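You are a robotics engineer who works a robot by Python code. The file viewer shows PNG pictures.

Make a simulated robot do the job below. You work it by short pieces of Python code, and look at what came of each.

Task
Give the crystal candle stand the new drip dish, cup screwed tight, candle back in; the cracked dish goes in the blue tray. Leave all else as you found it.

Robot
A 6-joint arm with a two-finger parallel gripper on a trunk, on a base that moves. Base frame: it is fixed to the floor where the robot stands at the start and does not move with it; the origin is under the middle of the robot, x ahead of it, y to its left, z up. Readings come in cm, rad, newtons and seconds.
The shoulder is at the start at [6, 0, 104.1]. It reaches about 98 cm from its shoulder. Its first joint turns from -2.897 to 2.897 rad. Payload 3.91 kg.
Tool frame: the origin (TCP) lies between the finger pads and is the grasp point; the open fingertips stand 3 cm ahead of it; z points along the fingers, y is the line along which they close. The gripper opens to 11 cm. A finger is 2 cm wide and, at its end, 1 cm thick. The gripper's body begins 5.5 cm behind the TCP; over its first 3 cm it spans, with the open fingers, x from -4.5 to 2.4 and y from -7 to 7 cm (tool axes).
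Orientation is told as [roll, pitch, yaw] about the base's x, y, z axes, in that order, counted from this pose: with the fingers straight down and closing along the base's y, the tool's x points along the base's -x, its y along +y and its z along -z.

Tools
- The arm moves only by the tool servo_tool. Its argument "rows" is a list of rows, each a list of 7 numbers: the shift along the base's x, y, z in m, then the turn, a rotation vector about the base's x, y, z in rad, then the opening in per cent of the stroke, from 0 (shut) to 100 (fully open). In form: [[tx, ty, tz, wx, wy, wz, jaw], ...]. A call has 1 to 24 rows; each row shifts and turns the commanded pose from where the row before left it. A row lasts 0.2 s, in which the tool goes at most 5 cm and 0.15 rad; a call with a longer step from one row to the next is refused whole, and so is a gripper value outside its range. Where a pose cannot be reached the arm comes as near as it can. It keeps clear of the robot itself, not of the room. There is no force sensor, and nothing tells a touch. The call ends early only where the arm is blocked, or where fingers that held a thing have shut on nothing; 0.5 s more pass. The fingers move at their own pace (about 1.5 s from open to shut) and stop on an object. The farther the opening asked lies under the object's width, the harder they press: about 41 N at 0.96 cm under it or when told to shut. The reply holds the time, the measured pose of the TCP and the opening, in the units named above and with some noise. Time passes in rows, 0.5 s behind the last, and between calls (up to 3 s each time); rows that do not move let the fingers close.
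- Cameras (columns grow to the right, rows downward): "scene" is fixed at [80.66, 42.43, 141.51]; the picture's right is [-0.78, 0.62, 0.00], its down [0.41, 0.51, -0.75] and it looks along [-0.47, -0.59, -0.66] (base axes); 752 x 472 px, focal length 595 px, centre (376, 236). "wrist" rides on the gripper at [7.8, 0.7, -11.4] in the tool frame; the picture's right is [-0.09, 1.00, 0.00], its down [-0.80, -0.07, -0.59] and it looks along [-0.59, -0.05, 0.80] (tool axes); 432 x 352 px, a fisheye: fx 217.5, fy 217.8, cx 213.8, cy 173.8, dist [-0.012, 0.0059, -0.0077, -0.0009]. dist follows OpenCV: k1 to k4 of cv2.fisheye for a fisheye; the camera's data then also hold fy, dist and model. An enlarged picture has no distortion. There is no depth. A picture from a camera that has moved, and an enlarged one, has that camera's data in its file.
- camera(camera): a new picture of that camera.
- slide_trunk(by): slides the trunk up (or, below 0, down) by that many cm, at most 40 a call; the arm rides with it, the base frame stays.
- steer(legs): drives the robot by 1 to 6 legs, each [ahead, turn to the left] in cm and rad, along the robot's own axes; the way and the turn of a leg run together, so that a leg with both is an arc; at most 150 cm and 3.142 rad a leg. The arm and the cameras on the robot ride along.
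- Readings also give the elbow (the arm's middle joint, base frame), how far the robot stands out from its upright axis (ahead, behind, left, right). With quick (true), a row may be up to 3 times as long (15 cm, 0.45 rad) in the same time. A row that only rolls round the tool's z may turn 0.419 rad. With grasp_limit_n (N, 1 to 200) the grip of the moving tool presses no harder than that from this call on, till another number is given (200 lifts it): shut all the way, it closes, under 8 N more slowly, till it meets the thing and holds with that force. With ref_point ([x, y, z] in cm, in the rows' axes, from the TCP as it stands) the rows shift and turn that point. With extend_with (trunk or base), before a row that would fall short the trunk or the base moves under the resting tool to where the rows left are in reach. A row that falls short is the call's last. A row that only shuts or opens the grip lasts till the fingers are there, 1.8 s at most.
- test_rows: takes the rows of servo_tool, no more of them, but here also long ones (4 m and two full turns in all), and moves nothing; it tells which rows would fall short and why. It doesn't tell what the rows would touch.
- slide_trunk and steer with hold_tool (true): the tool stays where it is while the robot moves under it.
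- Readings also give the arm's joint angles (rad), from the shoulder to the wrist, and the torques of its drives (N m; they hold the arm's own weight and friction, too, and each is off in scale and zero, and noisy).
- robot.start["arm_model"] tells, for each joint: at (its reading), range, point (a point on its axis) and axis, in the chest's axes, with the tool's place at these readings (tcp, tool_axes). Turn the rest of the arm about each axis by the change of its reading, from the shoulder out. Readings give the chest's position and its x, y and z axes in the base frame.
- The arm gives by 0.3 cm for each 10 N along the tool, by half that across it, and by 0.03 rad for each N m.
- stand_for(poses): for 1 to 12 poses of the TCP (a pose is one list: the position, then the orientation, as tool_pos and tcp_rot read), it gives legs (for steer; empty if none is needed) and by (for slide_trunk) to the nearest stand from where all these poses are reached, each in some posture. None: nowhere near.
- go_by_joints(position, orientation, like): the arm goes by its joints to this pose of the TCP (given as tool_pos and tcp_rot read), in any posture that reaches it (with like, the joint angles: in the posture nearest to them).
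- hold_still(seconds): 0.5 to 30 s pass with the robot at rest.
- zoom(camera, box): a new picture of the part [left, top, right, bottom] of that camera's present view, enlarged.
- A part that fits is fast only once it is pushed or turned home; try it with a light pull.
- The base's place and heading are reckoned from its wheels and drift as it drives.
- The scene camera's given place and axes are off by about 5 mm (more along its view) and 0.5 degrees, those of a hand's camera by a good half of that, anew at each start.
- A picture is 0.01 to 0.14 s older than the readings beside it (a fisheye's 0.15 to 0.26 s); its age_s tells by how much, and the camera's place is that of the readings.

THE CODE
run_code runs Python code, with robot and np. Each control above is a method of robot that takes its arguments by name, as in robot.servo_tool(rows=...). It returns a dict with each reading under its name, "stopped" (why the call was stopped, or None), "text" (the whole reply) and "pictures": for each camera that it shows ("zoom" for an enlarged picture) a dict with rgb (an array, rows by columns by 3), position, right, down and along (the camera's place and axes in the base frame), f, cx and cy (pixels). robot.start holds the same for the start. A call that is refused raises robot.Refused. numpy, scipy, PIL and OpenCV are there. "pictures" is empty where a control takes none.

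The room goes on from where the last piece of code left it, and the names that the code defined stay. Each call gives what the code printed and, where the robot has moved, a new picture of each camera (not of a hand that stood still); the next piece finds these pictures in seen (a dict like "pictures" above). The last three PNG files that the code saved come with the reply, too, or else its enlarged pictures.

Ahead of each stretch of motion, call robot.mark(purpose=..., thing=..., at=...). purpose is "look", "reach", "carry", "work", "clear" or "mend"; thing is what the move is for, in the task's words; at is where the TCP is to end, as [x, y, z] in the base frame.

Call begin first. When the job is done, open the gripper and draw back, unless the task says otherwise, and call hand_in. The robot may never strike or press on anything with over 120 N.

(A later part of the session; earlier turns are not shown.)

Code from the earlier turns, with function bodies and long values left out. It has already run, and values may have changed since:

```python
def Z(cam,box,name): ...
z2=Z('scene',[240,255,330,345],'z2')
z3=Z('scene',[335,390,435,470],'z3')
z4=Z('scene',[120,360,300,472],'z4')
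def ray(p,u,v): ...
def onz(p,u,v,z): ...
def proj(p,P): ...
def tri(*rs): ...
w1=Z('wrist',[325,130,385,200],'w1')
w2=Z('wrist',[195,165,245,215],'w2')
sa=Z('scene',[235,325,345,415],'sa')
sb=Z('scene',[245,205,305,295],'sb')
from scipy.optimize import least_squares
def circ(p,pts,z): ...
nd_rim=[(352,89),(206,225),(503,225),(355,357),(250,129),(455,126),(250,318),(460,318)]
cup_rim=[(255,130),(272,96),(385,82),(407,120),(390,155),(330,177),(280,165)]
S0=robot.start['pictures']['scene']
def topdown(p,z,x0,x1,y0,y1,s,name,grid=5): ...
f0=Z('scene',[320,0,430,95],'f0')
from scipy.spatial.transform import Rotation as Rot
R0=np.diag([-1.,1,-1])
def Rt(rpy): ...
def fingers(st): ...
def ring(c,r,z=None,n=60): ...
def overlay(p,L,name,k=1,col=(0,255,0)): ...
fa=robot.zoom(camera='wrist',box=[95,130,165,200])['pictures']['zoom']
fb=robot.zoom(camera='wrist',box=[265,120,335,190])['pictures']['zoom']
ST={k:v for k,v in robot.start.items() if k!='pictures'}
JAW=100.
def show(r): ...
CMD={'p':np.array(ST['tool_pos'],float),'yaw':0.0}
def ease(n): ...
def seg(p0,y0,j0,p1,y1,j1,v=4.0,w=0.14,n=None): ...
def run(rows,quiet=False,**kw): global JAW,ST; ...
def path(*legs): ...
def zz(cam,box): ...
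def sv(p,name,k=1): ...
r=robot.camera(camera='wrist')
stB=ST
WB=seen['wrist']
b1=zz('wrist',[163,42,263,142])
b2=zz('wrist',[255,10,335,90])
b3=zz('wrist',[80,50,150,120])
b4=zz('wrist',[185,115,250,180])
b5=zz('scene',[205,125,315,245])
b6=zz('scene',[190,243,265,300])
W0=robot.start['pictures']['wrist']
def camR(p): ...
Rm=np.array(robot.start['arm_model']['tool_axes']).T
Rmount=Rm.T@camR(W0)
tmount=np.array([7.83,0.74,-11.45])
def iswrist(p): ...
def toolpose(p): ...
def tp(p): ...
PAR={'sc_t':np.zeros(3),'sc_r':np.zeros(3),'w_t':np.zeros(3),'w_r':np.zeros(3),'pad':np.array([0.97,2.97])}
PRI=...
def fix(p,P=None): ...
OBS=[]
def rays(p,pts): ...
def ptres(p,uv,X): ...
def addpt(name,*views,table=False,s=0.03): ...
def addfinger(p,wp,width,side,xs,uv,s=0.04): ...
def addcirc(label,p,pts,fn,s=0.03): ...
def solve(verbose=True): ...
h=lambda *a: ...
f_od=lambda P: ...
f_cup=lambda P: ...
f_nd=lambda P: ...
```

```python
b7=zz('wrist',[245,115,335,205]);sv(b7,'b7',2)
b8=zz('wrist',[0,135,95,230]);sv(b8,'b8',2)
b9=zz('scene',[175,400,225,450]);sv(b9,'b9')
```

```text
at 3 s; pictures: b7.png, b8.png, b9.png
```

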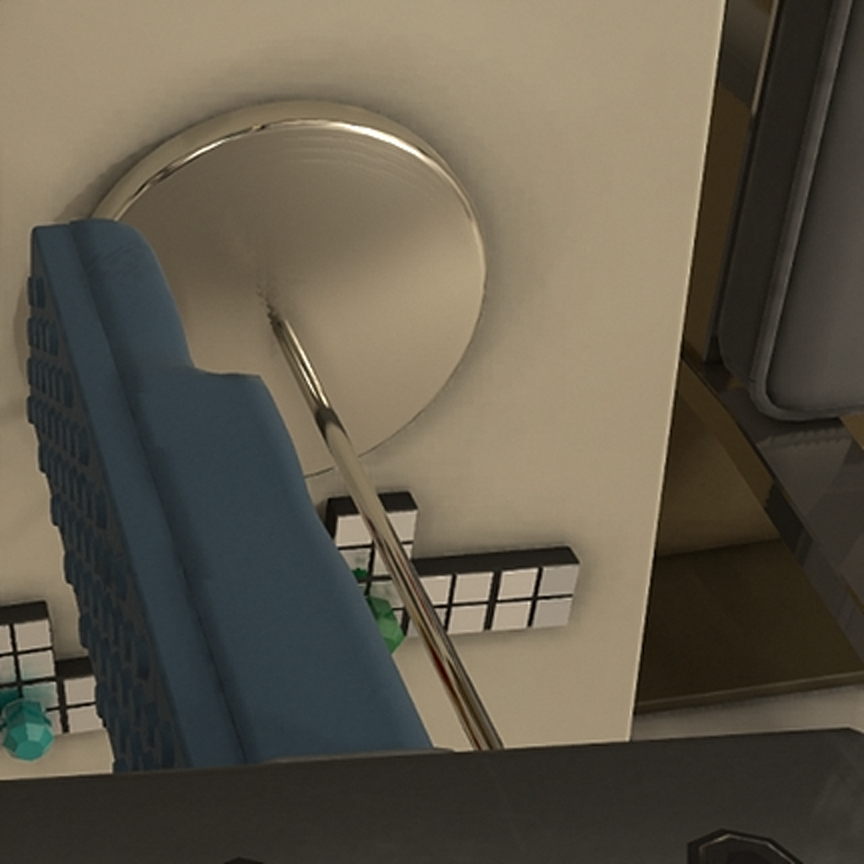

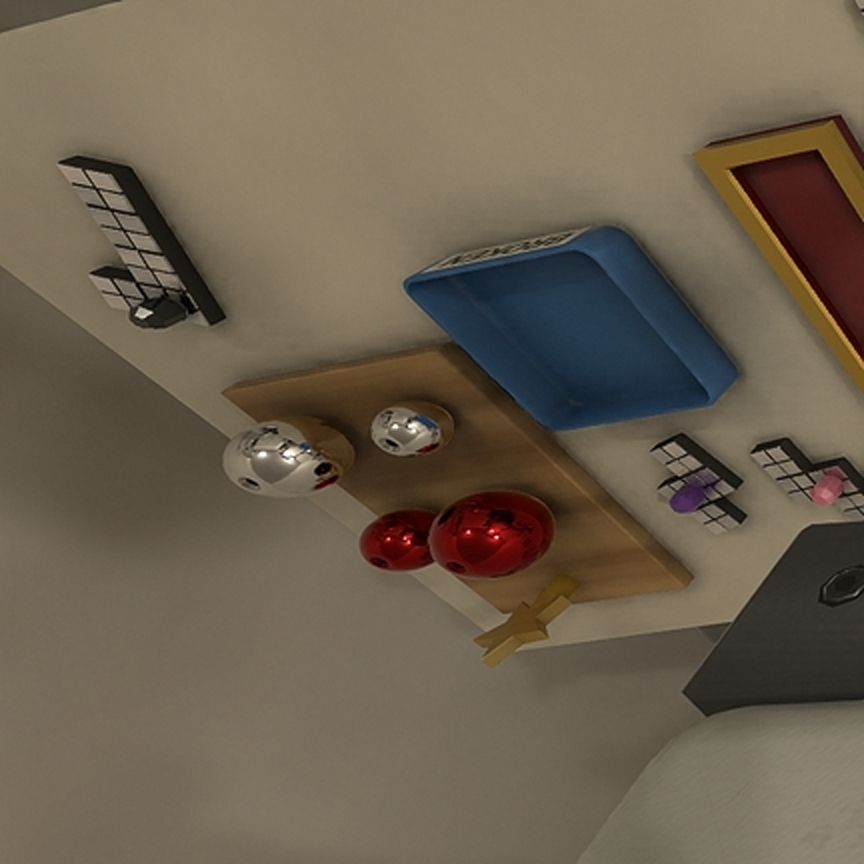

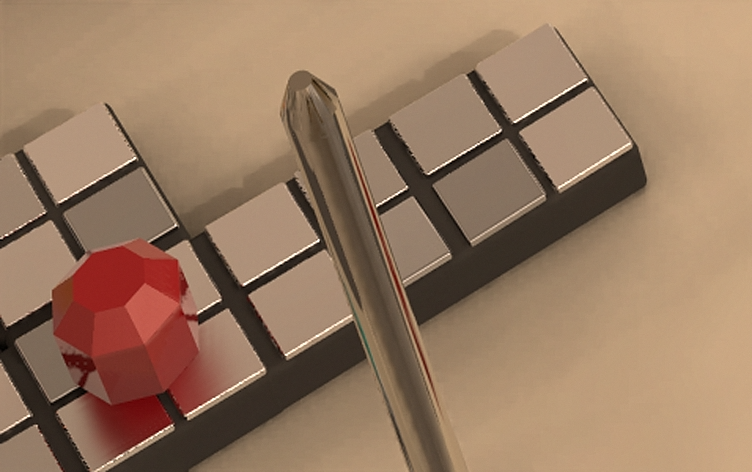

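```python
def now():
    p=robot.camera(camera='wrist')['pictures']['wrist']; return tp(p)
def sync():
    t,e=now(); CMD['p']=t.copy(); return t,e
sync()
r=run(path(dict(p=[59.745,-0.715,100.5],jaw=32,v=2.5)))
print(now())
c1=zz('wrist',[163,80,263,180]);
overlay(fix(c1),[ring(PAR['S'],PAR['cup'][1],PAR['cup'][0]),ring(PAR['S'],PAR['dR'][0],PAR['od'][0])],'c1',2)
t,e=now()
if np.hypot(*(t[:2]-[59.745,-0.715]))<0.15:
    r=run([[0,0,0,0,0,0,0]],grasp_limit_n=15)
    print(now())
```

```text
t 4.5 pos [59.63, -0.68, 100.46] rot [-0.003, 0.0, 0.0] w 3.49 stop None
  q [0.012, 0.45, 0.0, 1.712, -0.003, 0.981, -0.01] tau [0.38, -18.52, 0.06, -7.22, 0.05, 0.0, -0.06]
(array([ 59.691,  -0.691, 100.522]), array([-0.002, -0.   , -0.   ]))
t 6.3 pos [59.68, -0.72, 100.46] rot [-0.003, 0.0, 0.002] w 2.03 stop None
  q [0.012, 0.452, 0.0, 1.71, -0.003, 0.981, -0.012] tau [0.42, -18.47, 0.01, -7.54, -0.03, 0.1, 0.0]
(array([ 59.736,  -0.734, 100.518]), array([-0.001,  0.   ,  0.   ]))
at 6 s; pictures: scene, wrist, c1.png
```

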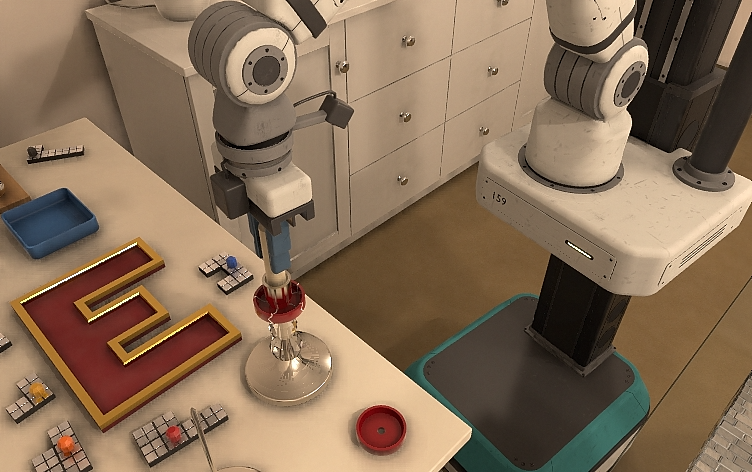

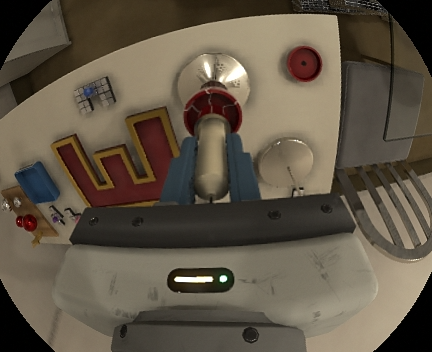

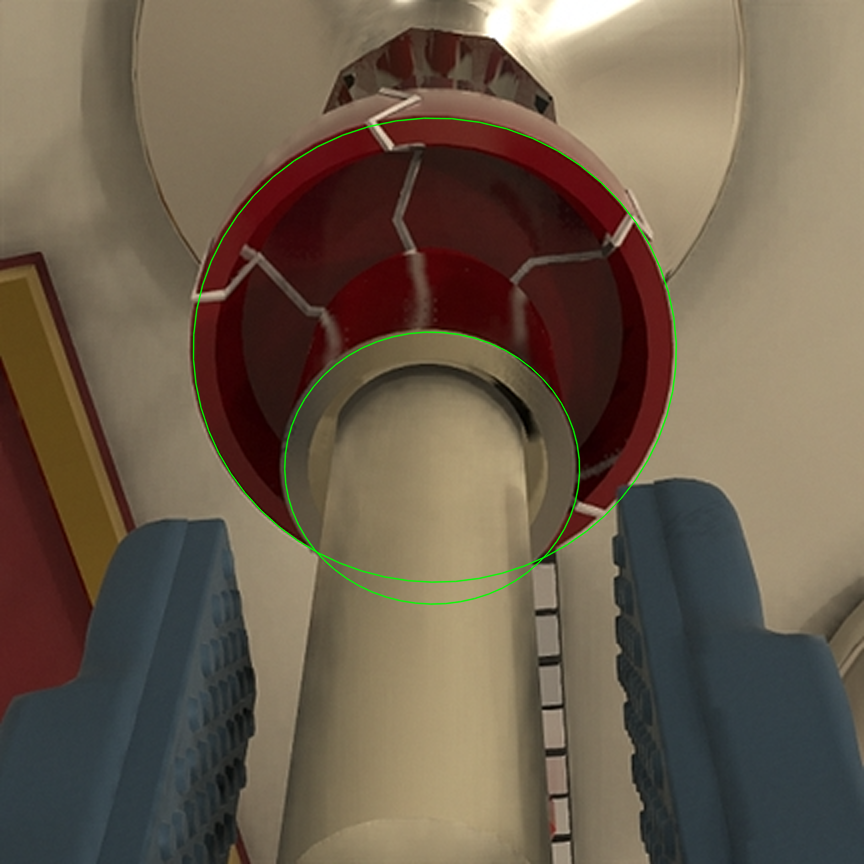

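```python
robot.mark(purpose='carry',thing='candle',at=[60,-34,86])
r=run(path(dict(p=CMD['p']+[0,0,5.0],v=1.5)))
print(now())
d1=zz('scene',[235,225,325,325]);sv(d1,'d1')
d2=zz('wrist',[163,60,263,160]);overlay(fix(d2),[ring(PAR['S'],PAR['cup'][1],PAR['cup'][0]),ring(PAR['S'],PAR['dR'][0],PAR['od'][0])],'d2',2)
```

```text
t 7.7 pos [59.67, -0.71, 105.32] rot [-0.003, 0.0, 0.002] w 2.03 stop None
  q [0.012, 0.398, 0.0, 1.648, -0.003, 1.096, -0.012] tau [0.39, -19.37, -0.04, -8.21, 0.01, 0.18, 0.06]
(array([ 59.692,  -0.72 , 105.357]), array([-0.004,  0.001,  0.001]))
at 8 s; pictures: scene, wrist, d1.png, d2.png
```

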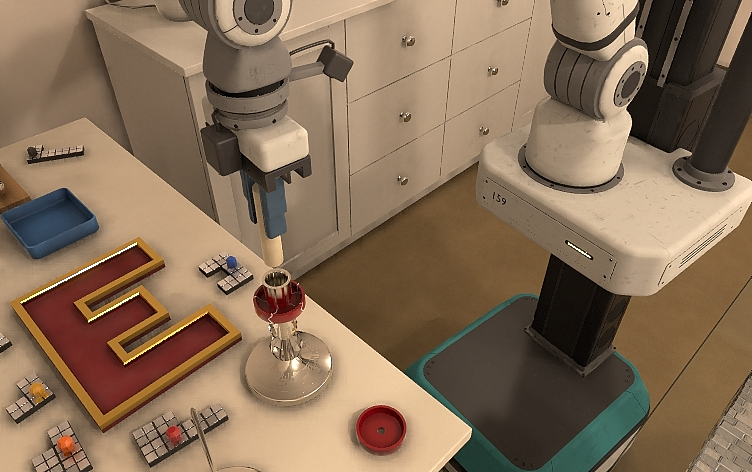

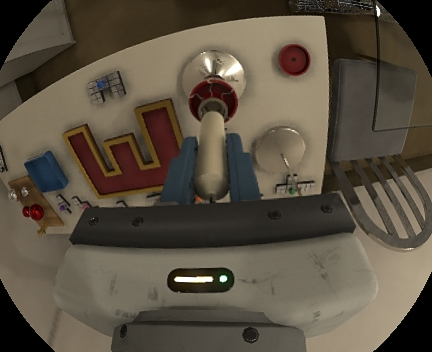

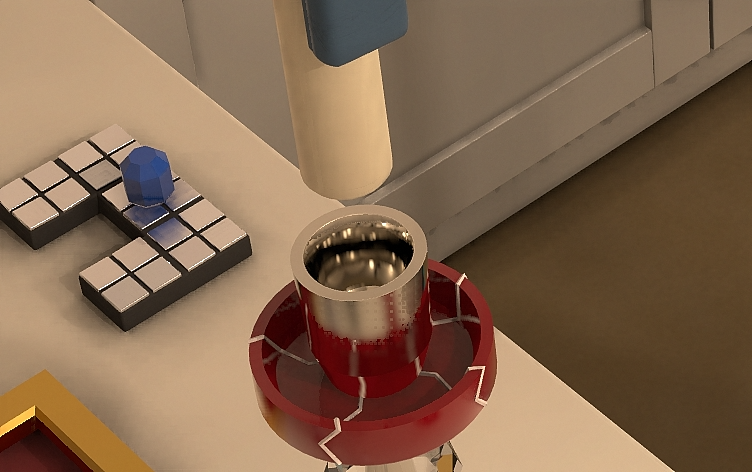

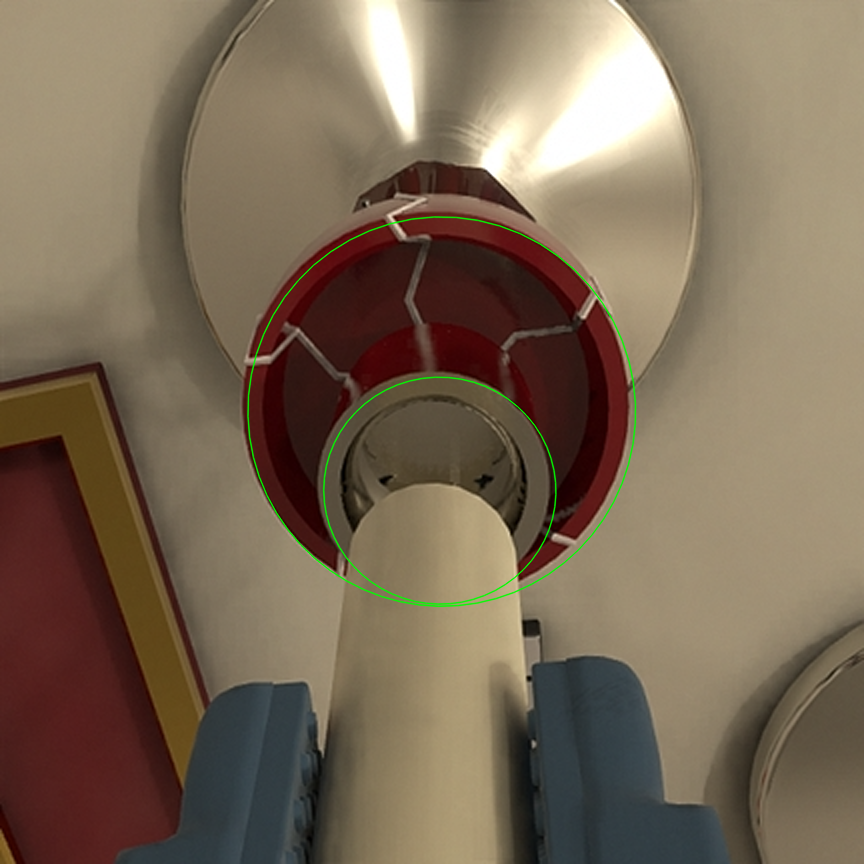

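```python
def fitz(p,pts,xy,r=None,z0=90):
    o,d=rays(fix(p),pts)
    def f(a):
        Q=o+d*((a[0]-o[2])/d[:,2])[:,None]; return np.hypot(Q[:,0]-xy[0],Q[:,1]-xy[1])-(r if r else a[1])
    s=least_squares(f,[z0] if r else [z0,1.2]); return s.x,s.fun
t,e=now()
print(fitz(d1,[(350,198),(315,190),(380,187),(393,165)],t[:2],1.053,97))
print('cup inner',circ(fix(d1),[(303,252),(355,213),(414,248),(360,289),(320,223),(398,277)],PAR['cup'][0]))
print('cup outer',circ(fix(d1),[(290,255),(355,204),(427,248),(360,301),(312,216),(408,286)],PAR['cup'][0]))
print('cup step',fitz(d1,[(370,376),(330,366),(410,360),(428,340)],PAR['S'],1.6,92))
print('cup bottom',fitz(d1,[(375,396),(345,389),(405,387),(420,372),(328,375)],PAR['S'],None,91))
print('dish bottom',fitz(z2,[(350,360),(280,346),(420,340),(470,297),(235,308)],PAR['S'],2.957,90))
print(robot.test_rows(rows=[[0.003,-0.335,0,0,0,-1.2,0],[0,0,-0.195,0,0,0,0]])['text'])
```

```text
(array([97.541]), array([ 0.01 , -0.021,  0.009, -0.029]))
cup inner (array([59.74 , -0.761,  1.319]), np.float64(0.056373937873697155))
cup outer (array([59.758, -0.725,  1.656]), np.float64(0.0763788617964305))
cup step (array([92.26]), array([ 0.072, -0.039, -0.015, -0.06 ]))
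cup bottom (array([91.026,  1.203]), array([ 0.003, -0.05 ,  0.027,  0.015,  0.006]))
dish bottom (array([90.555]), array([ 0.047, -0.085,  0.048,  0.038, -0.155]))
every row is in reach
at 8 s; pictures: scene, wrist
```

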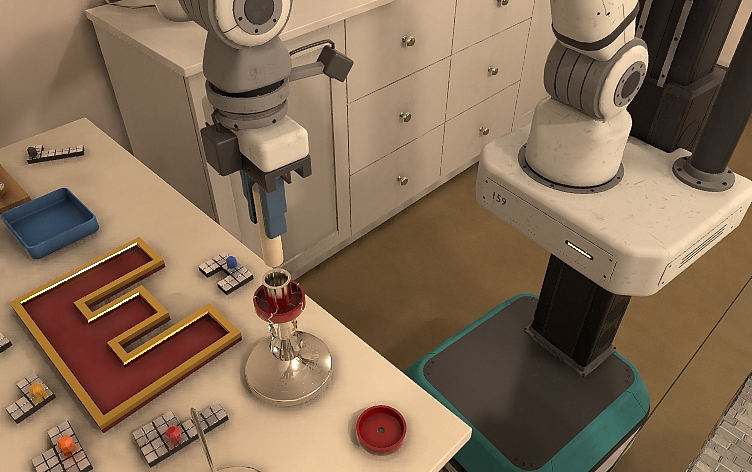

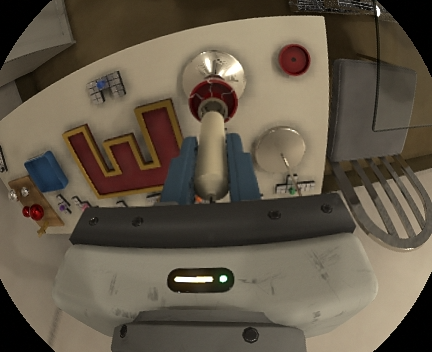

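```python
from scipy.interpolate import BSpline
def curve(ctrl,yaw=None,jaw=None,v=4.6,w=0.145,p0=None,y0=None,j0=None,js=(0,1)):
    p0=CMD['p'] if p0 is None else np.array(p0,float); y0=CMD['yaw'] if y0 is None else y0; j0=JAW if j0 is None else j0
    yaw=y0 if yaw is None else yaw; jaw=j0 if jaw is None else jaw
    C=np.array([p0]+[np.array(c,float) for c in ctrl]);k=min(2,len(C)-1)
    kn=np.r_[[0]*k,np.linspace(0,1,len(C)-k+1),[1]*k]
    P=BSpline(kn,C,k)(np.linspace(0,1,600));L=np.r_[0,np.cumsum(np.linalg.norm(np.diff(P,axis=0),axis=1))]
    n=1
    while np.diff(np.r_[0,ease(n)]).max()*max(L[-1]/v,abs(yaw-y0)/w)>1:n+=1
    s=np.r_[0,ease(n)];Q=np.stack([np.interp(s*L[-1],L,P[:,i]) for i in range(3)],1)
    J=j0+(jaw-j0)*np.clip((s-js[0])/(js[1]-js[0]),0,1)
    return [[*((Q[i+1]-Q[i])/100),0,0,(yaw-y0)*(s[i+1]-s[i]),J[i+1]] for i in range(n)]
def listrows(rows):
    a=np.array(rows);print(np.c_[CMD['p']+np.cumsum(a[:,:3],0)*100,CMD['yaw']+np.cumsum(a[:,5]),a[:,6]].round(2))
rows=curve([[60,-34,105.5],[60,-34,86.6]],yaw=-1.3)
r=run(rows);print(now())
fs=fix(S0);uv=proj(fs,[60,-34,82])[0]
e1=zz('scene',[uv[0]-45,uv[1]-45,uv[0]+45,uv[1]+45])
t,e=now()
overlay(fix(e1),[ring(t,1.053,t[2]-7.82),ring(t,1.053,PAR['TZ'][0])]+fingers(ST),'e1')
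e2=zz('wrist',[163,60,263,160]);sv(e2,'e2',2)
```

```text
t 10.5 pos [59.95, -34.12, 86.63] rot [-0.002, 0.001, -1.297] w 2.03 stop None
  q [0.564, 0.857, 0.0, 1.395, 0.002, 0.892, 0.731] tau [0.56, -26.19, -0.5, -7.14, -0.07, 0.04, -0.07]
(array([ 59.874, -33.97 ,  86.667]), array([-0.001,  0.003, -1.298]))
at 11 s; pictures: scene, wrist, e1.png, e2.png
```

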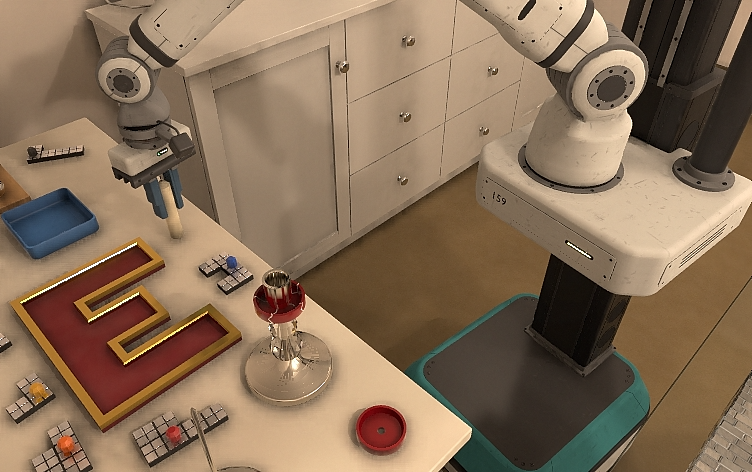

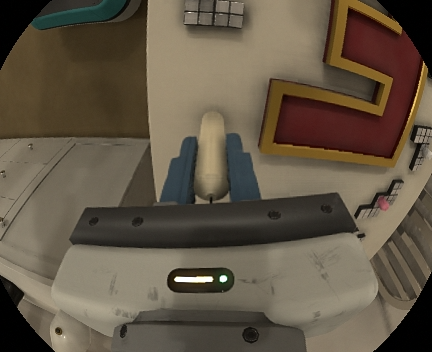

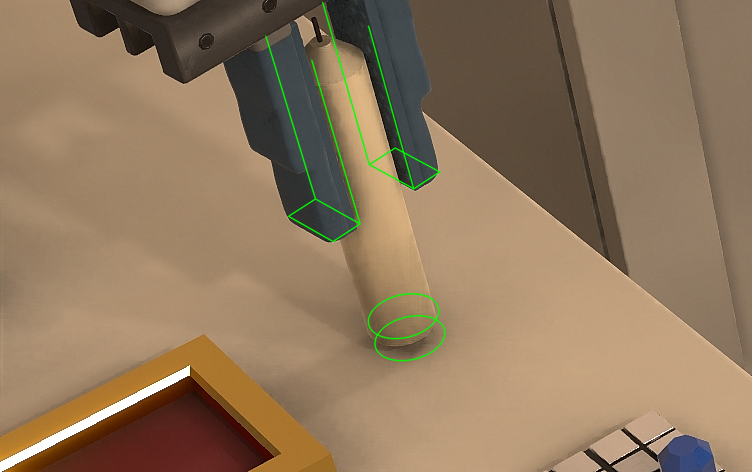

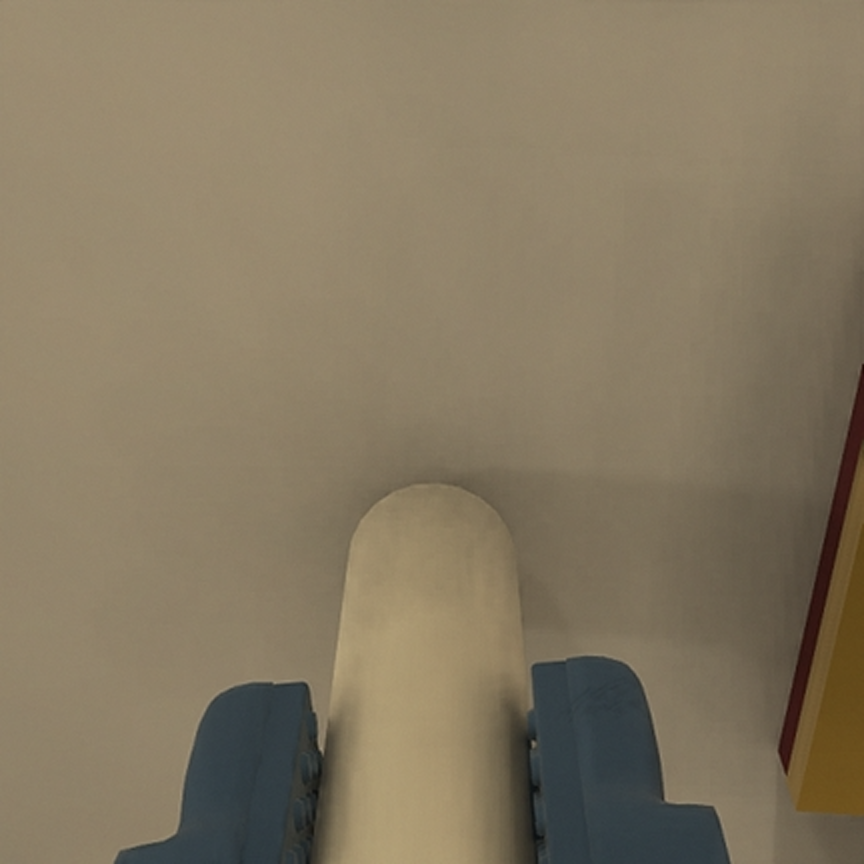

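```python
e3=zz('wrist',[170,0,260,70]);WE=seen['wrist']
r=run(path(dict(p=CMD['p']+[0,0,-0.9],n=3)));print(now())
e1=zz('scene',[uv[0]-45,uv[1]-45,uv[0]+45,uv[1]+45]);sv(e1,'e1')
e2=zz('wrist',[163,60,263,160]);sv(e2,'e2',2);sv(e3,'e3',2)
```

```text
t 11.3 pos [59.88, -34.03, 86.04] rot [0.001, 0.002, -1.304] w 2.03 stop None
  q [0.564, 0.866, 0.0, 1.398, 0.002, 0.878, 0.738] tau [0.52, -19.78, -0.21, -5.27, 0.01, -0.26, 0.02]
(array([ 59.838, -33.972,  86.165]), array([ 0.   , -0.001, -1.303]))
at 11 s; pictures: scene, wrist, e1.png, e2.png, e3.png
```

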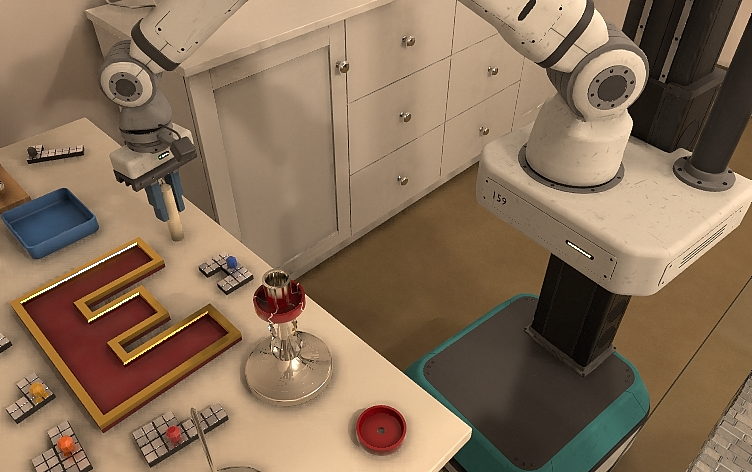

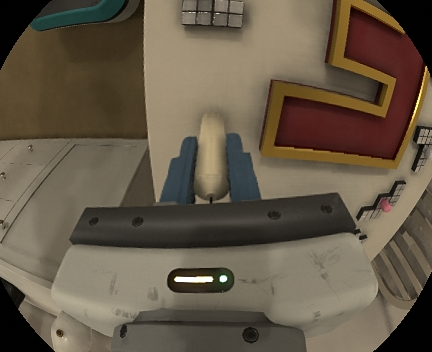

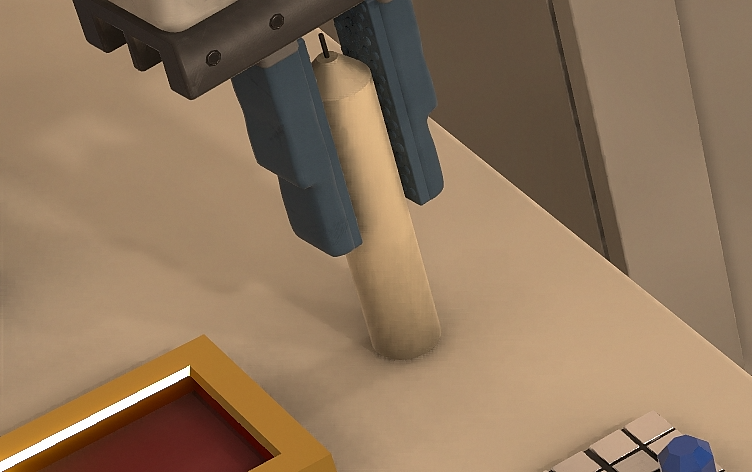

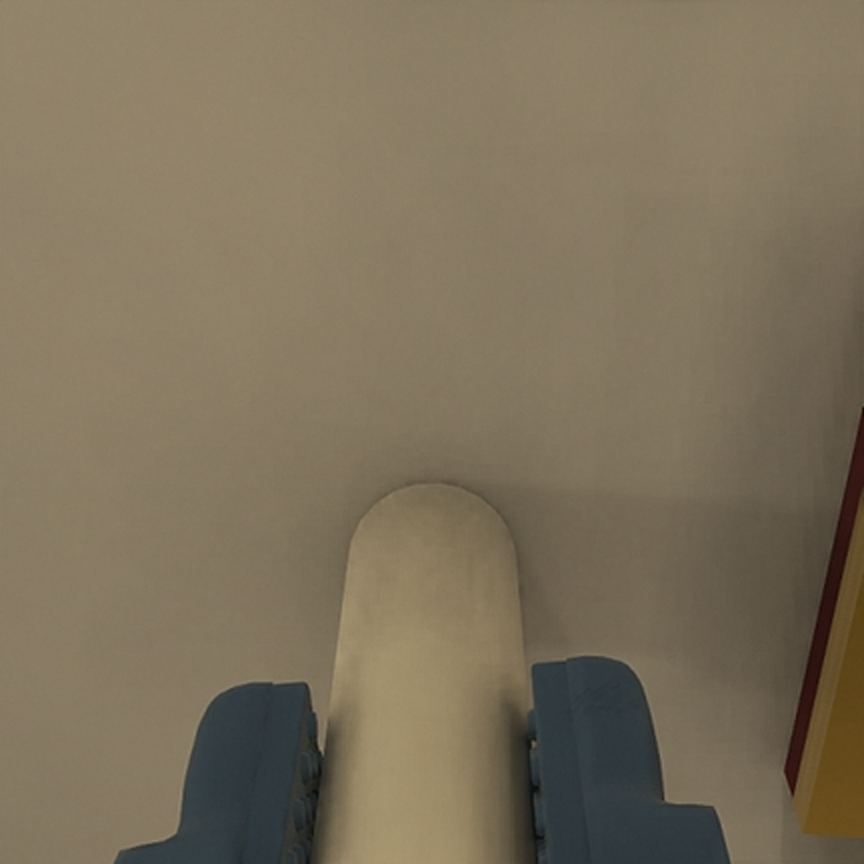

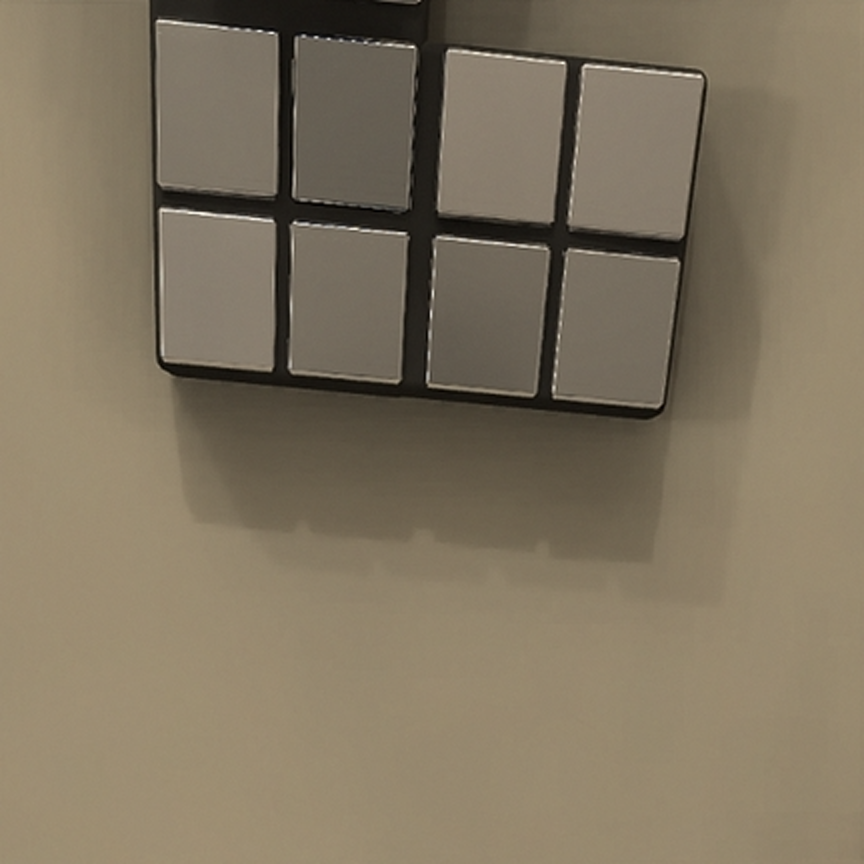

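```python
CANDLE=np.array([59.87,-34.0,86.05]); CANDLE_CMD=CMD['p'].copy()
robot.mark(purpose='clear',thing='candle',at=[60,-34,94])
r=run([[0,0,0.002,0,0,0,0],[0,0,0,0,0,0,36]])
robot.mark(purpose='reach',thing='cup',at=[59.76,-0.71,95.4])
up=[[0,0,0.015,0,0,0,40],[0,0,0.03,0,0,-0.03,45],[0,0,0.035,0,0,-0.07,48]]
rows=up+curve([[60,-34,101],[59.8,-12,102],[59.8,-0.7,100]],yaw=-2.85,p0=CMD['p']+[0,0,8],y0=CMD['yaw']-0.1,j0=48)
print(robot.test_rows(rows=[[float(x) for x in a] for a in rows])['text'])
r=run(rows);print(now(),CMD)
def rings(): return [ring(PAR['S'],PAR['cup'][1],PAR['cup'][0]),ring(PAR['Sd'],PAR['dR'][0],PAR['od'][0])]
g1=zz('wrist',[163,80,263,180]);overlay(fix(g1),rings(),'g1',2);stG=ST
```

```text
t 12.2 pos [59.8, -34.01, 85.86] rot [0.0, 0.001, -1.302] w 3.91 stop None
  q [0.564, 0.867, 0.0, 1.4, 0.002, 0.876, 0.738] tau [0.34, -25.97, 0.06, -6.78, 0.03, 0.04, -0.02]
every row is in reach
t 15.8 pos [59.67, -0.72, 100.05] rot [-0.005, 0.0, -2.849] w 5.3 stop None
  q [0.014, 0.457, 0.0, 1.716, 0.003, 0.969, 2.831] tau [0.12, -18.77, -0.12, -7.79, -0.03, 0.0, 0.03]
(array([59.585, -0.568, 99.954]), array([-0.004, -0.   , -2.849])) {'p': array([ 59.8,  -0.7, 100. ]), 'yaw': np.float64(-2.8499999999999996)}
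at 16 s; pictures: scene, wrist, g1.png
```

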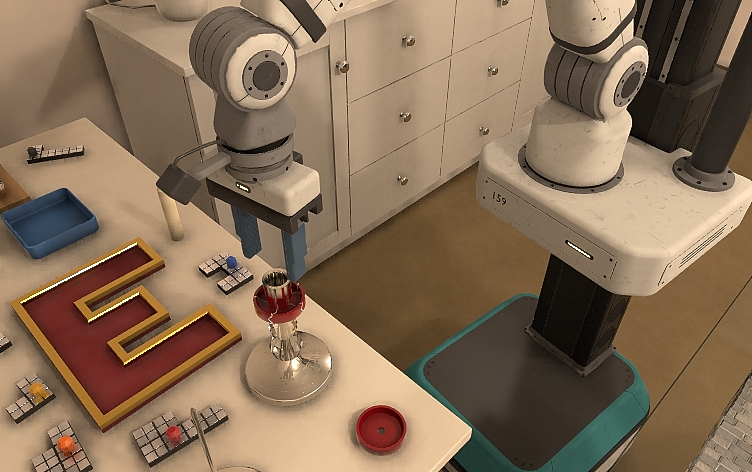

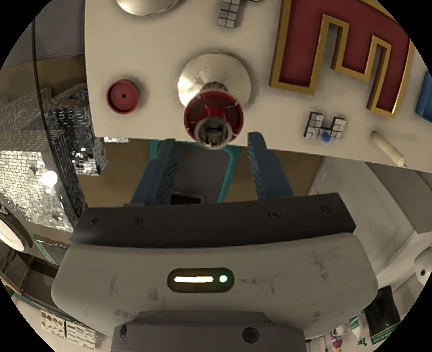

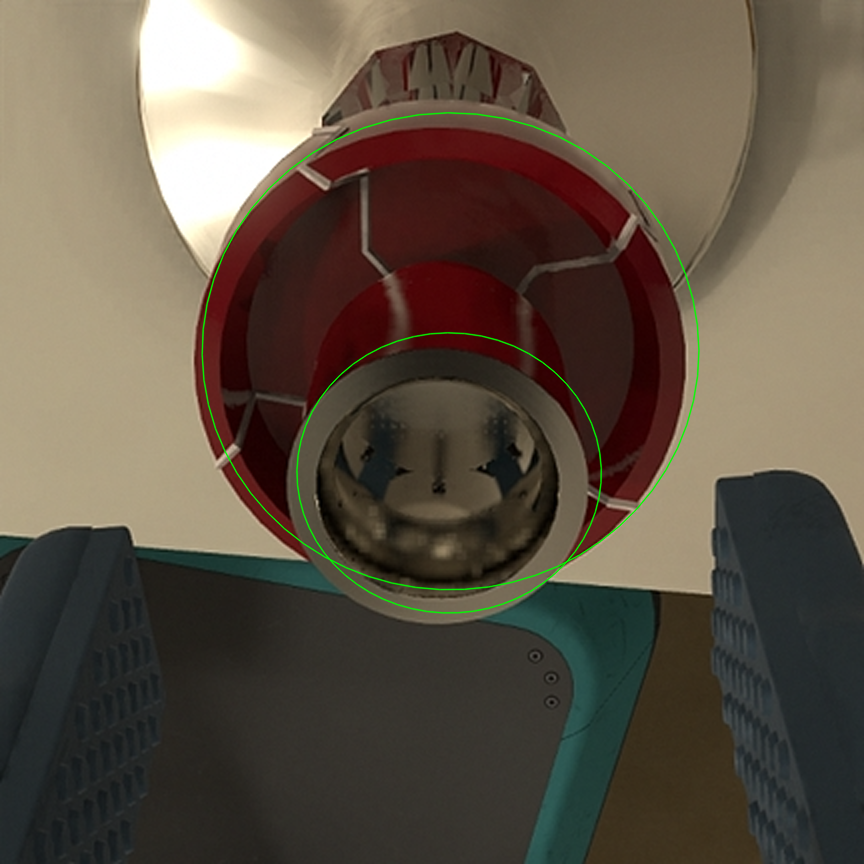

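```python
from scipy.ndimage import map_coordinates, gaussian_filter
g2=zz('scene',[222,195,322,295]);overlay(fix(g2),fingers(ST)+rings(),'g2o');sv(g2,'g2',1.5)
g3=zz('wrist',[295,95,360,160]);sv(g3,'g3',2)
g4=zz('wrist',[90,62,158,130]);sv(g4,'g4',2)
g5=zz('wrist',[125,125,205,205]);g6=zz('wrist',[225,122,305,202])
WG=seen['wrist']
```

```text
at 16 s; pictures: g2.png, g3.png, g4.png
```

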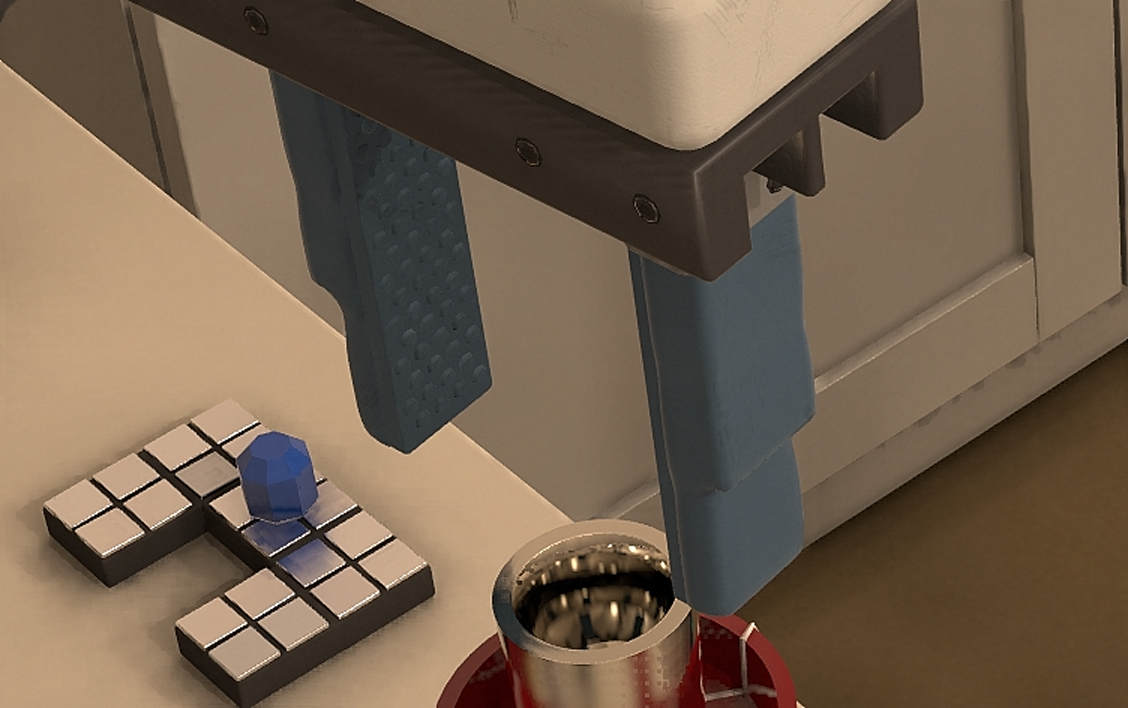

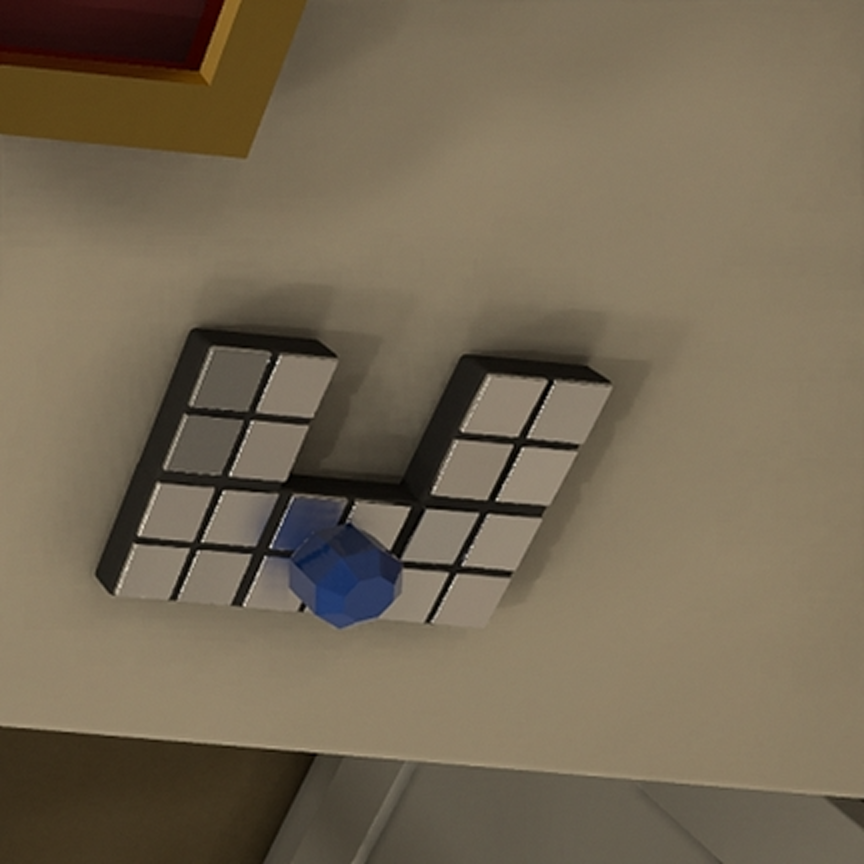

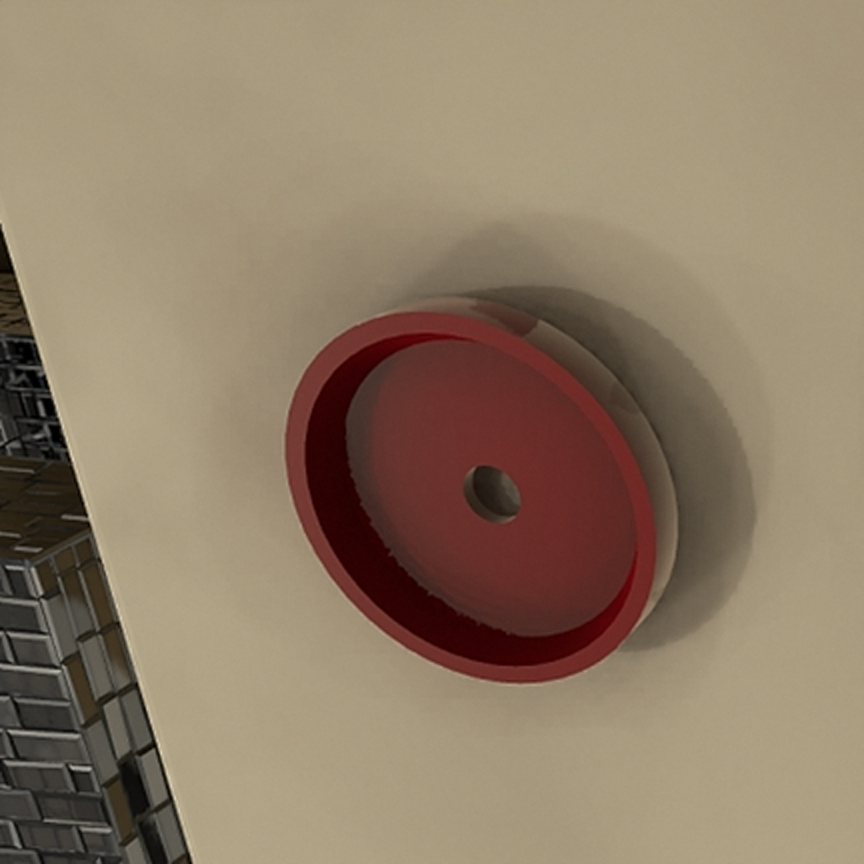

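```python
sv(g5,'g5',2);sv(g6,'g6',2);sv(g1,'g1',2)
```

```text
at 16 s; pictures: g5.png, g6.png, g1.png
```

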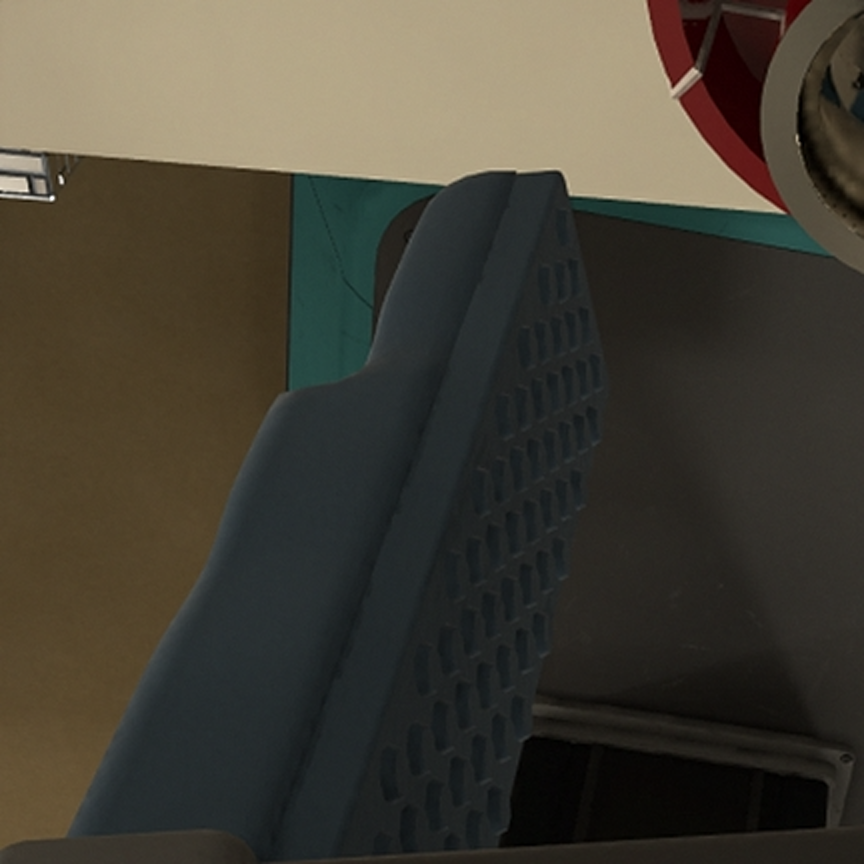

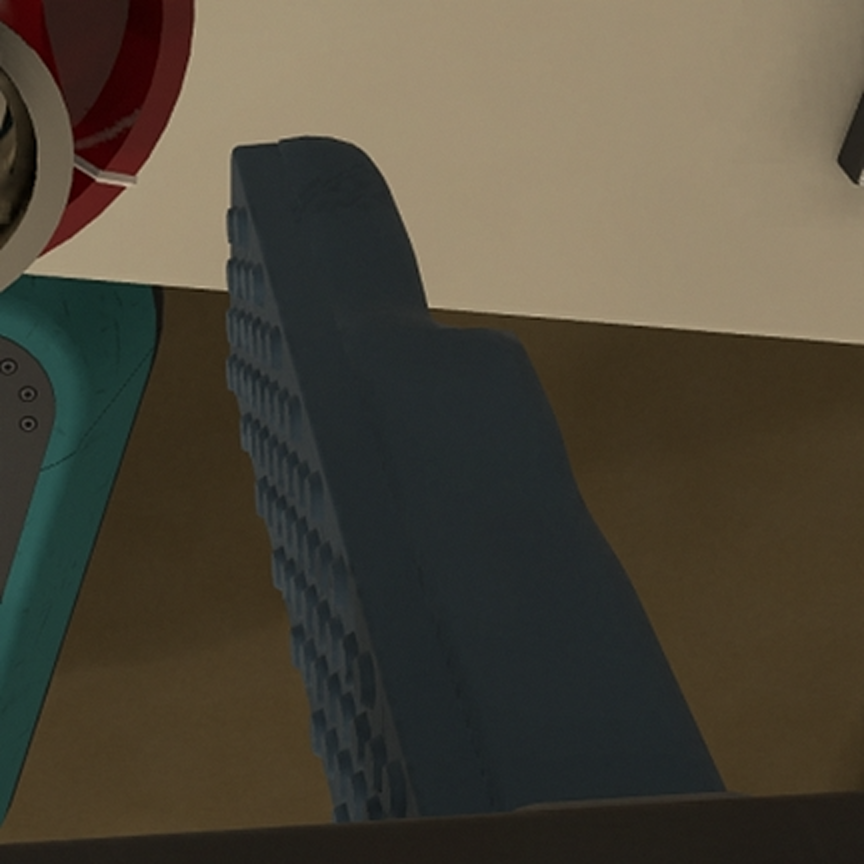

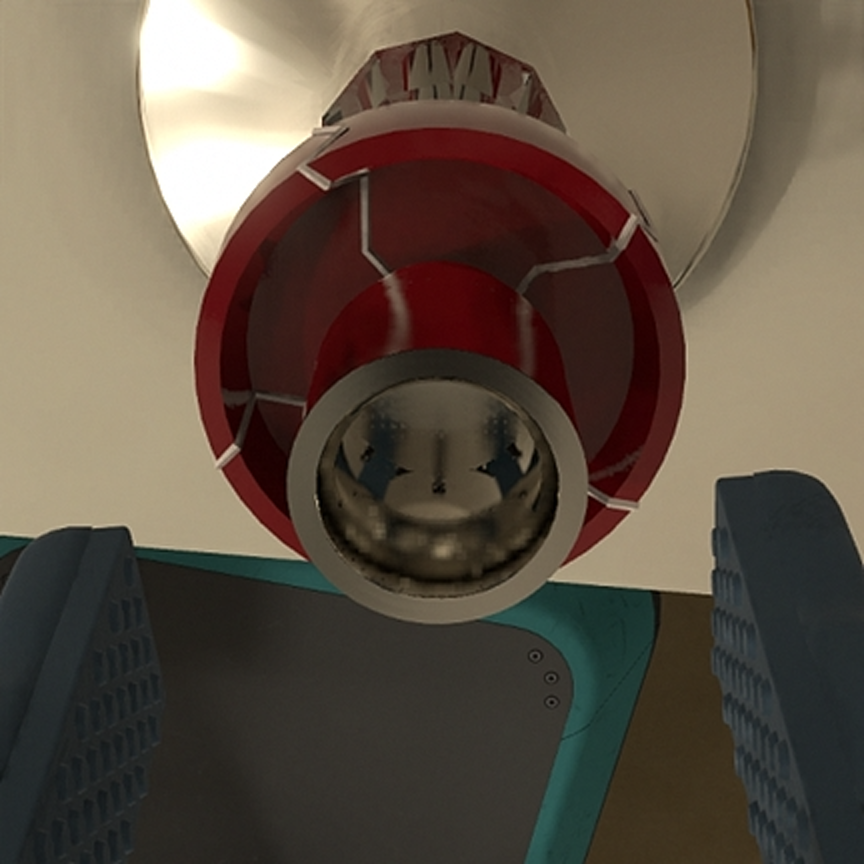

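```python
VK={}
def vkey(p): return VK.get(tuple(np.round(p['position'],2)))
def addview(name,wp,st):
    VK[tuple(np.round(wp['position'],2))]=name; PAR[name]=np.zeros(6); PRI[name]=(np.zeros(6),np.array([.06]*3+[.0018]*3))
    if st is not None:
        def f(P):
            t,R=tpose(wp,P); return np.r_[(t-st['tool_pos'])/0.05,Rot.from_matrix(R@Rt(st['tcp_rot']).T).as_rotvec()/0.0016]
        OBS.append((name,f))
def tpose(p,P=None):
    P=P or PAR; t,R=toolpose(p); k=vkey(p)
    if k: t=t+P[k][:3]; R=Rot.from_rotvec(P[k][3:]).as_matrix()@R
    return t,R
def fix(p,P=None):
    P=P or PAR; q=dict(p)
    if iswrist(p):
        k='w';t,R=tpose(p,P); pos=t+R@tmount; R=R@Rmount
    else: k='sc';pos=np.array(p['position']);R=camR(p)
    q['position']=pos+R@P[k+'_t']; R=R@Rot.from_rotvec(P[k+'_r']).as_matrix()
    q['right'],q['down'],q['along']=R.T; return q
def intool(p):
    q=dict(p); q['position']=tmount+Rmount@PAR['w_t']; R=Rmount@Rot.from_rotvec(PAR['w_r']).as_matrix(); q['right'],q['down'],q['along']=R.T; return q
OBS[:]=[o for o in OBS if o[0]!='fing']
PAR['pad']=np.array([.97,2.97,.04]);PRI['pad']=(np.array([.97,2.97,.04]),np.array([.04,.03,.03]))
def addfinger(p,wp,width,side,xs,uv,s=0.03):
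    def f(P):
        t,R=tpose(wp,P); return ptres(fix(p,P),uv,t+R@np.array([xs*P['pad'][0],side*(width/2+P['pad'][2]),P['pad'][1]]))/s
    OBS.append(('fing',f))
addview('vA',W0,{'tool_pos':[30.82,-20.42,106.85],'tcp_rot':[0,0,0]});addview('vB',WB,stB);addview('vG',WG,stG)
addview('vC',c1,{'tool_pos':[59.63,-0.68,100.46],'tcp_rot':[-0.003,0,0]});addview('vE',e3,{'tool_pos':[59.95,-34.12,86.63],'tcp_rot':[-0.002,0.001,-1.297]})
k15=lambda *a:np.array(a,float)/1.5
for a in [(f0,W0,11,-1,-1,(208,282),.06),(f0,W0,11,-1,1,(260,266),.06),(f0,W0,11,1,-1,(448,418),.08),(b5,WB,5.39,-1,-1,(299,266),.04),(b5,WB,5.39,-1,1,(366,239),.04),(b5,WB,5.39,1,-1,(411,377),.06),
          (fa,W0,11,-1,1,h(590,199)),(fa,W0,11,-1,-1,h(660,412),.05),(fb,W0,11,1,1,h(223,198)),(fb,W0,11,1,-1,h(194,432),.05),
          (g5,WG,5.3,-1,1,h(563,171)),(g5,WG,5.3,-1,-1,h(607,380),.05),(g6,WG,5.3,1,1,h(233,147)),
          (g2,WG,5.3,1,1,k15(408,454)),(g2,WG,5.3,1,-1,k15(492,387)),(g2,WG,5.3,-1,1,k15(675,596),.04)]: addfinger(*a)
addpt('T1',(g3,h(250,416)));addpt('T2',(g3,h(521,442)),(e3,h(560,237)));addpt('T3',(g3,h(196,546)));addpt('T4',(g3,h(454,569)),(e3,h(284,210)))
addpt('T5',(g3,h(192,328)));addpt('T6',(g3,h(95,575)));addpt('hole',(g4,h(492.5,494)))
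addcirc('nd_g',g4,h([(285,450),(305,370),(360,322),(430,311),(520,338),(600,403),(645,490),(655,570),(620,645),(530,683),(440,664),(360,610),(305,530)]),f_nd)
addcirc('cup_g',g1,h([(287,490),(305,417),(370,362),(440,349),(510,366),(570,420),(589,490),(565,565),(505,610),(440,624),(370,610),(310,558)]),f_cup,.02)
addcirc('od_g',g1,h([(195,360),(215,275),(270,195),(360,141),(440,127),(530,143),(600,187),(665,270),(685,360),(668,455),(600,540),(280,540),(207,440)]),f_od,.02)
addcirc('cup_c',c1,h([(281,470),(305,395),(370,342),(432,330),(495,343),(555,393),(579,465),(560,530),(300,533)]),f_cup,.03)
addcirc('cup_s2',g2,[k15(*a) for a in [(493,597),(515,553),(570,524),(630,521),(690,615),(650,650),(585,665),(520,647)]],f_cup,.03)
solve()
t,R=tpose(WG);print(t,Rot.from_matrix(R@R0).as_euler('xyz'))
```

```text
sc_t [ 0.175 -0.549 -0.462] +- [0.085 0.088 0.119]
sc_r [-4.548  7.07  -2.454] +- [0.001 0.001 0.001]
w_t [ 0.123 -0.144 -0.227] +- [0.02  0.028 0.045]
w_r [ 2.041 -4.771 -1.152] +- [0.001 0.001 0.001]
pad [0.965 2.972 0.078] +- [0.012 0.03  0.014]
TZ [78.021] +- [0.073]
T1 [ 58.809 -18.838  78.865] +- [0.032 0.037 0.072]
T2 [ 59.352 -23.8    78.86 ] +- [0.033 0.037 0.072]
T3 [ 56.315 -19.101  78.926] +- [0.032 0.037 0.073]
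T4 [ 56.86  -24.085  78.881] +- [0.032 0.036 0.071]
T5 [ 59.844 -17.532  78.016] +- [0.033 0.043 0.076]
T6 [ 55.039 -18.036  78.019] +- [0.032 0.035 0.07 ]
R1 [78.341 -2.74  78.428] +- [0.055 0.052 0.091]
R2 [78.177 -0.213 78.793] +- [0.055 0.051 0.089]
R3 [75.844 -2.765 78.339] +- [0.052 0.05  0.091]
hole [56.109 13.77  78.432] +- [0.042 0.047 0.076]
wick0 [ 59.666  -0.736 103.279] +- [0.036 0.038 0.059]
wick1 [ 59.672  -0.724 104.087] +- [0.036 0.038 0.058]
S [59.666 -0.702] +- [0.026 0.025]
od [91.789] +- [0.053]
dR [2.952] +- [0.006]
cup [94.777  1.608] +- [0.048 0.005]
cand [ 59.679  -0.731 102.464   1.051] +- [0.03  0.029 0.05  0.01 ]
N [56.111 13.791 79.241] +- [0.04  0.044 0.069]
footR [5.594] +- [0.027]
Sd [59.666 -0.704] +- [0.027 0.026]
vA [ 0.011 -0.015 -0.012 -0.    -0.001 -0.   ] +- [0.035 0.034 0.032 0.001 0.001 0.001]
vB [-0.034 -0.007 -0.047 -0.     0.002  0.001] +- [0.028 0.026 0.028 0.001 0.001 0.001]
vG [ 0.107 -0.082  0.068  0.    -0.    -0.001] +- [0.031 0.03  0.029 0.001 0.001 0.001]
vC [-0.044  0.021 -0.043 -0.001  0.     0.   ] +- [0.029 0.026 0.038 0.001 0.001 0.001]
vE [ 0.032 -0.089 -0.023 -0.001  0.     0.001] +- [0.035 0.041 0.039 0.001 0.001 0.001]
[('T2', 2.8), ('od_s', 2.1), ('nd_w', 2.0)]
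[ 59.692  -0.65  100.022] [-0.004  0.    -2.849]
at 16 s; pictures: none, as the robot has not moved
```

```python
S=PAR['S'].copy()
CMD['p']=t.copy()
rows=path(dict(p=[S[0],S[1],95.45],jaw=39,v=1.6))
rows[0][3]+=0.003
r=run(rows);print(now())
h1=zz('wrist',[163,100,263,200]);overlay(intool(h1),[ring([0,0],1.608,95.45-94.777),ring([0,0],2.952,95.45-91.789)],'h1',2)
```

```text
t 17.1 pos [59.76, -0.74, 95.4] rot [-0.005, -0.002, -2.85] w 4.29 stop None
  q [0.016, 0.52, 0.0, 1.756, 0.003, 0.869, 2.833] tau [0.47, -20.41, -0.35, -7.28, 0.06, 0.1, -0.01]
(array([59.805, -0.725, 95.326]), array([-0.002, -0.001, -2.85 ]))
at 17 s; pictures: scene, wrist, h1.png
```

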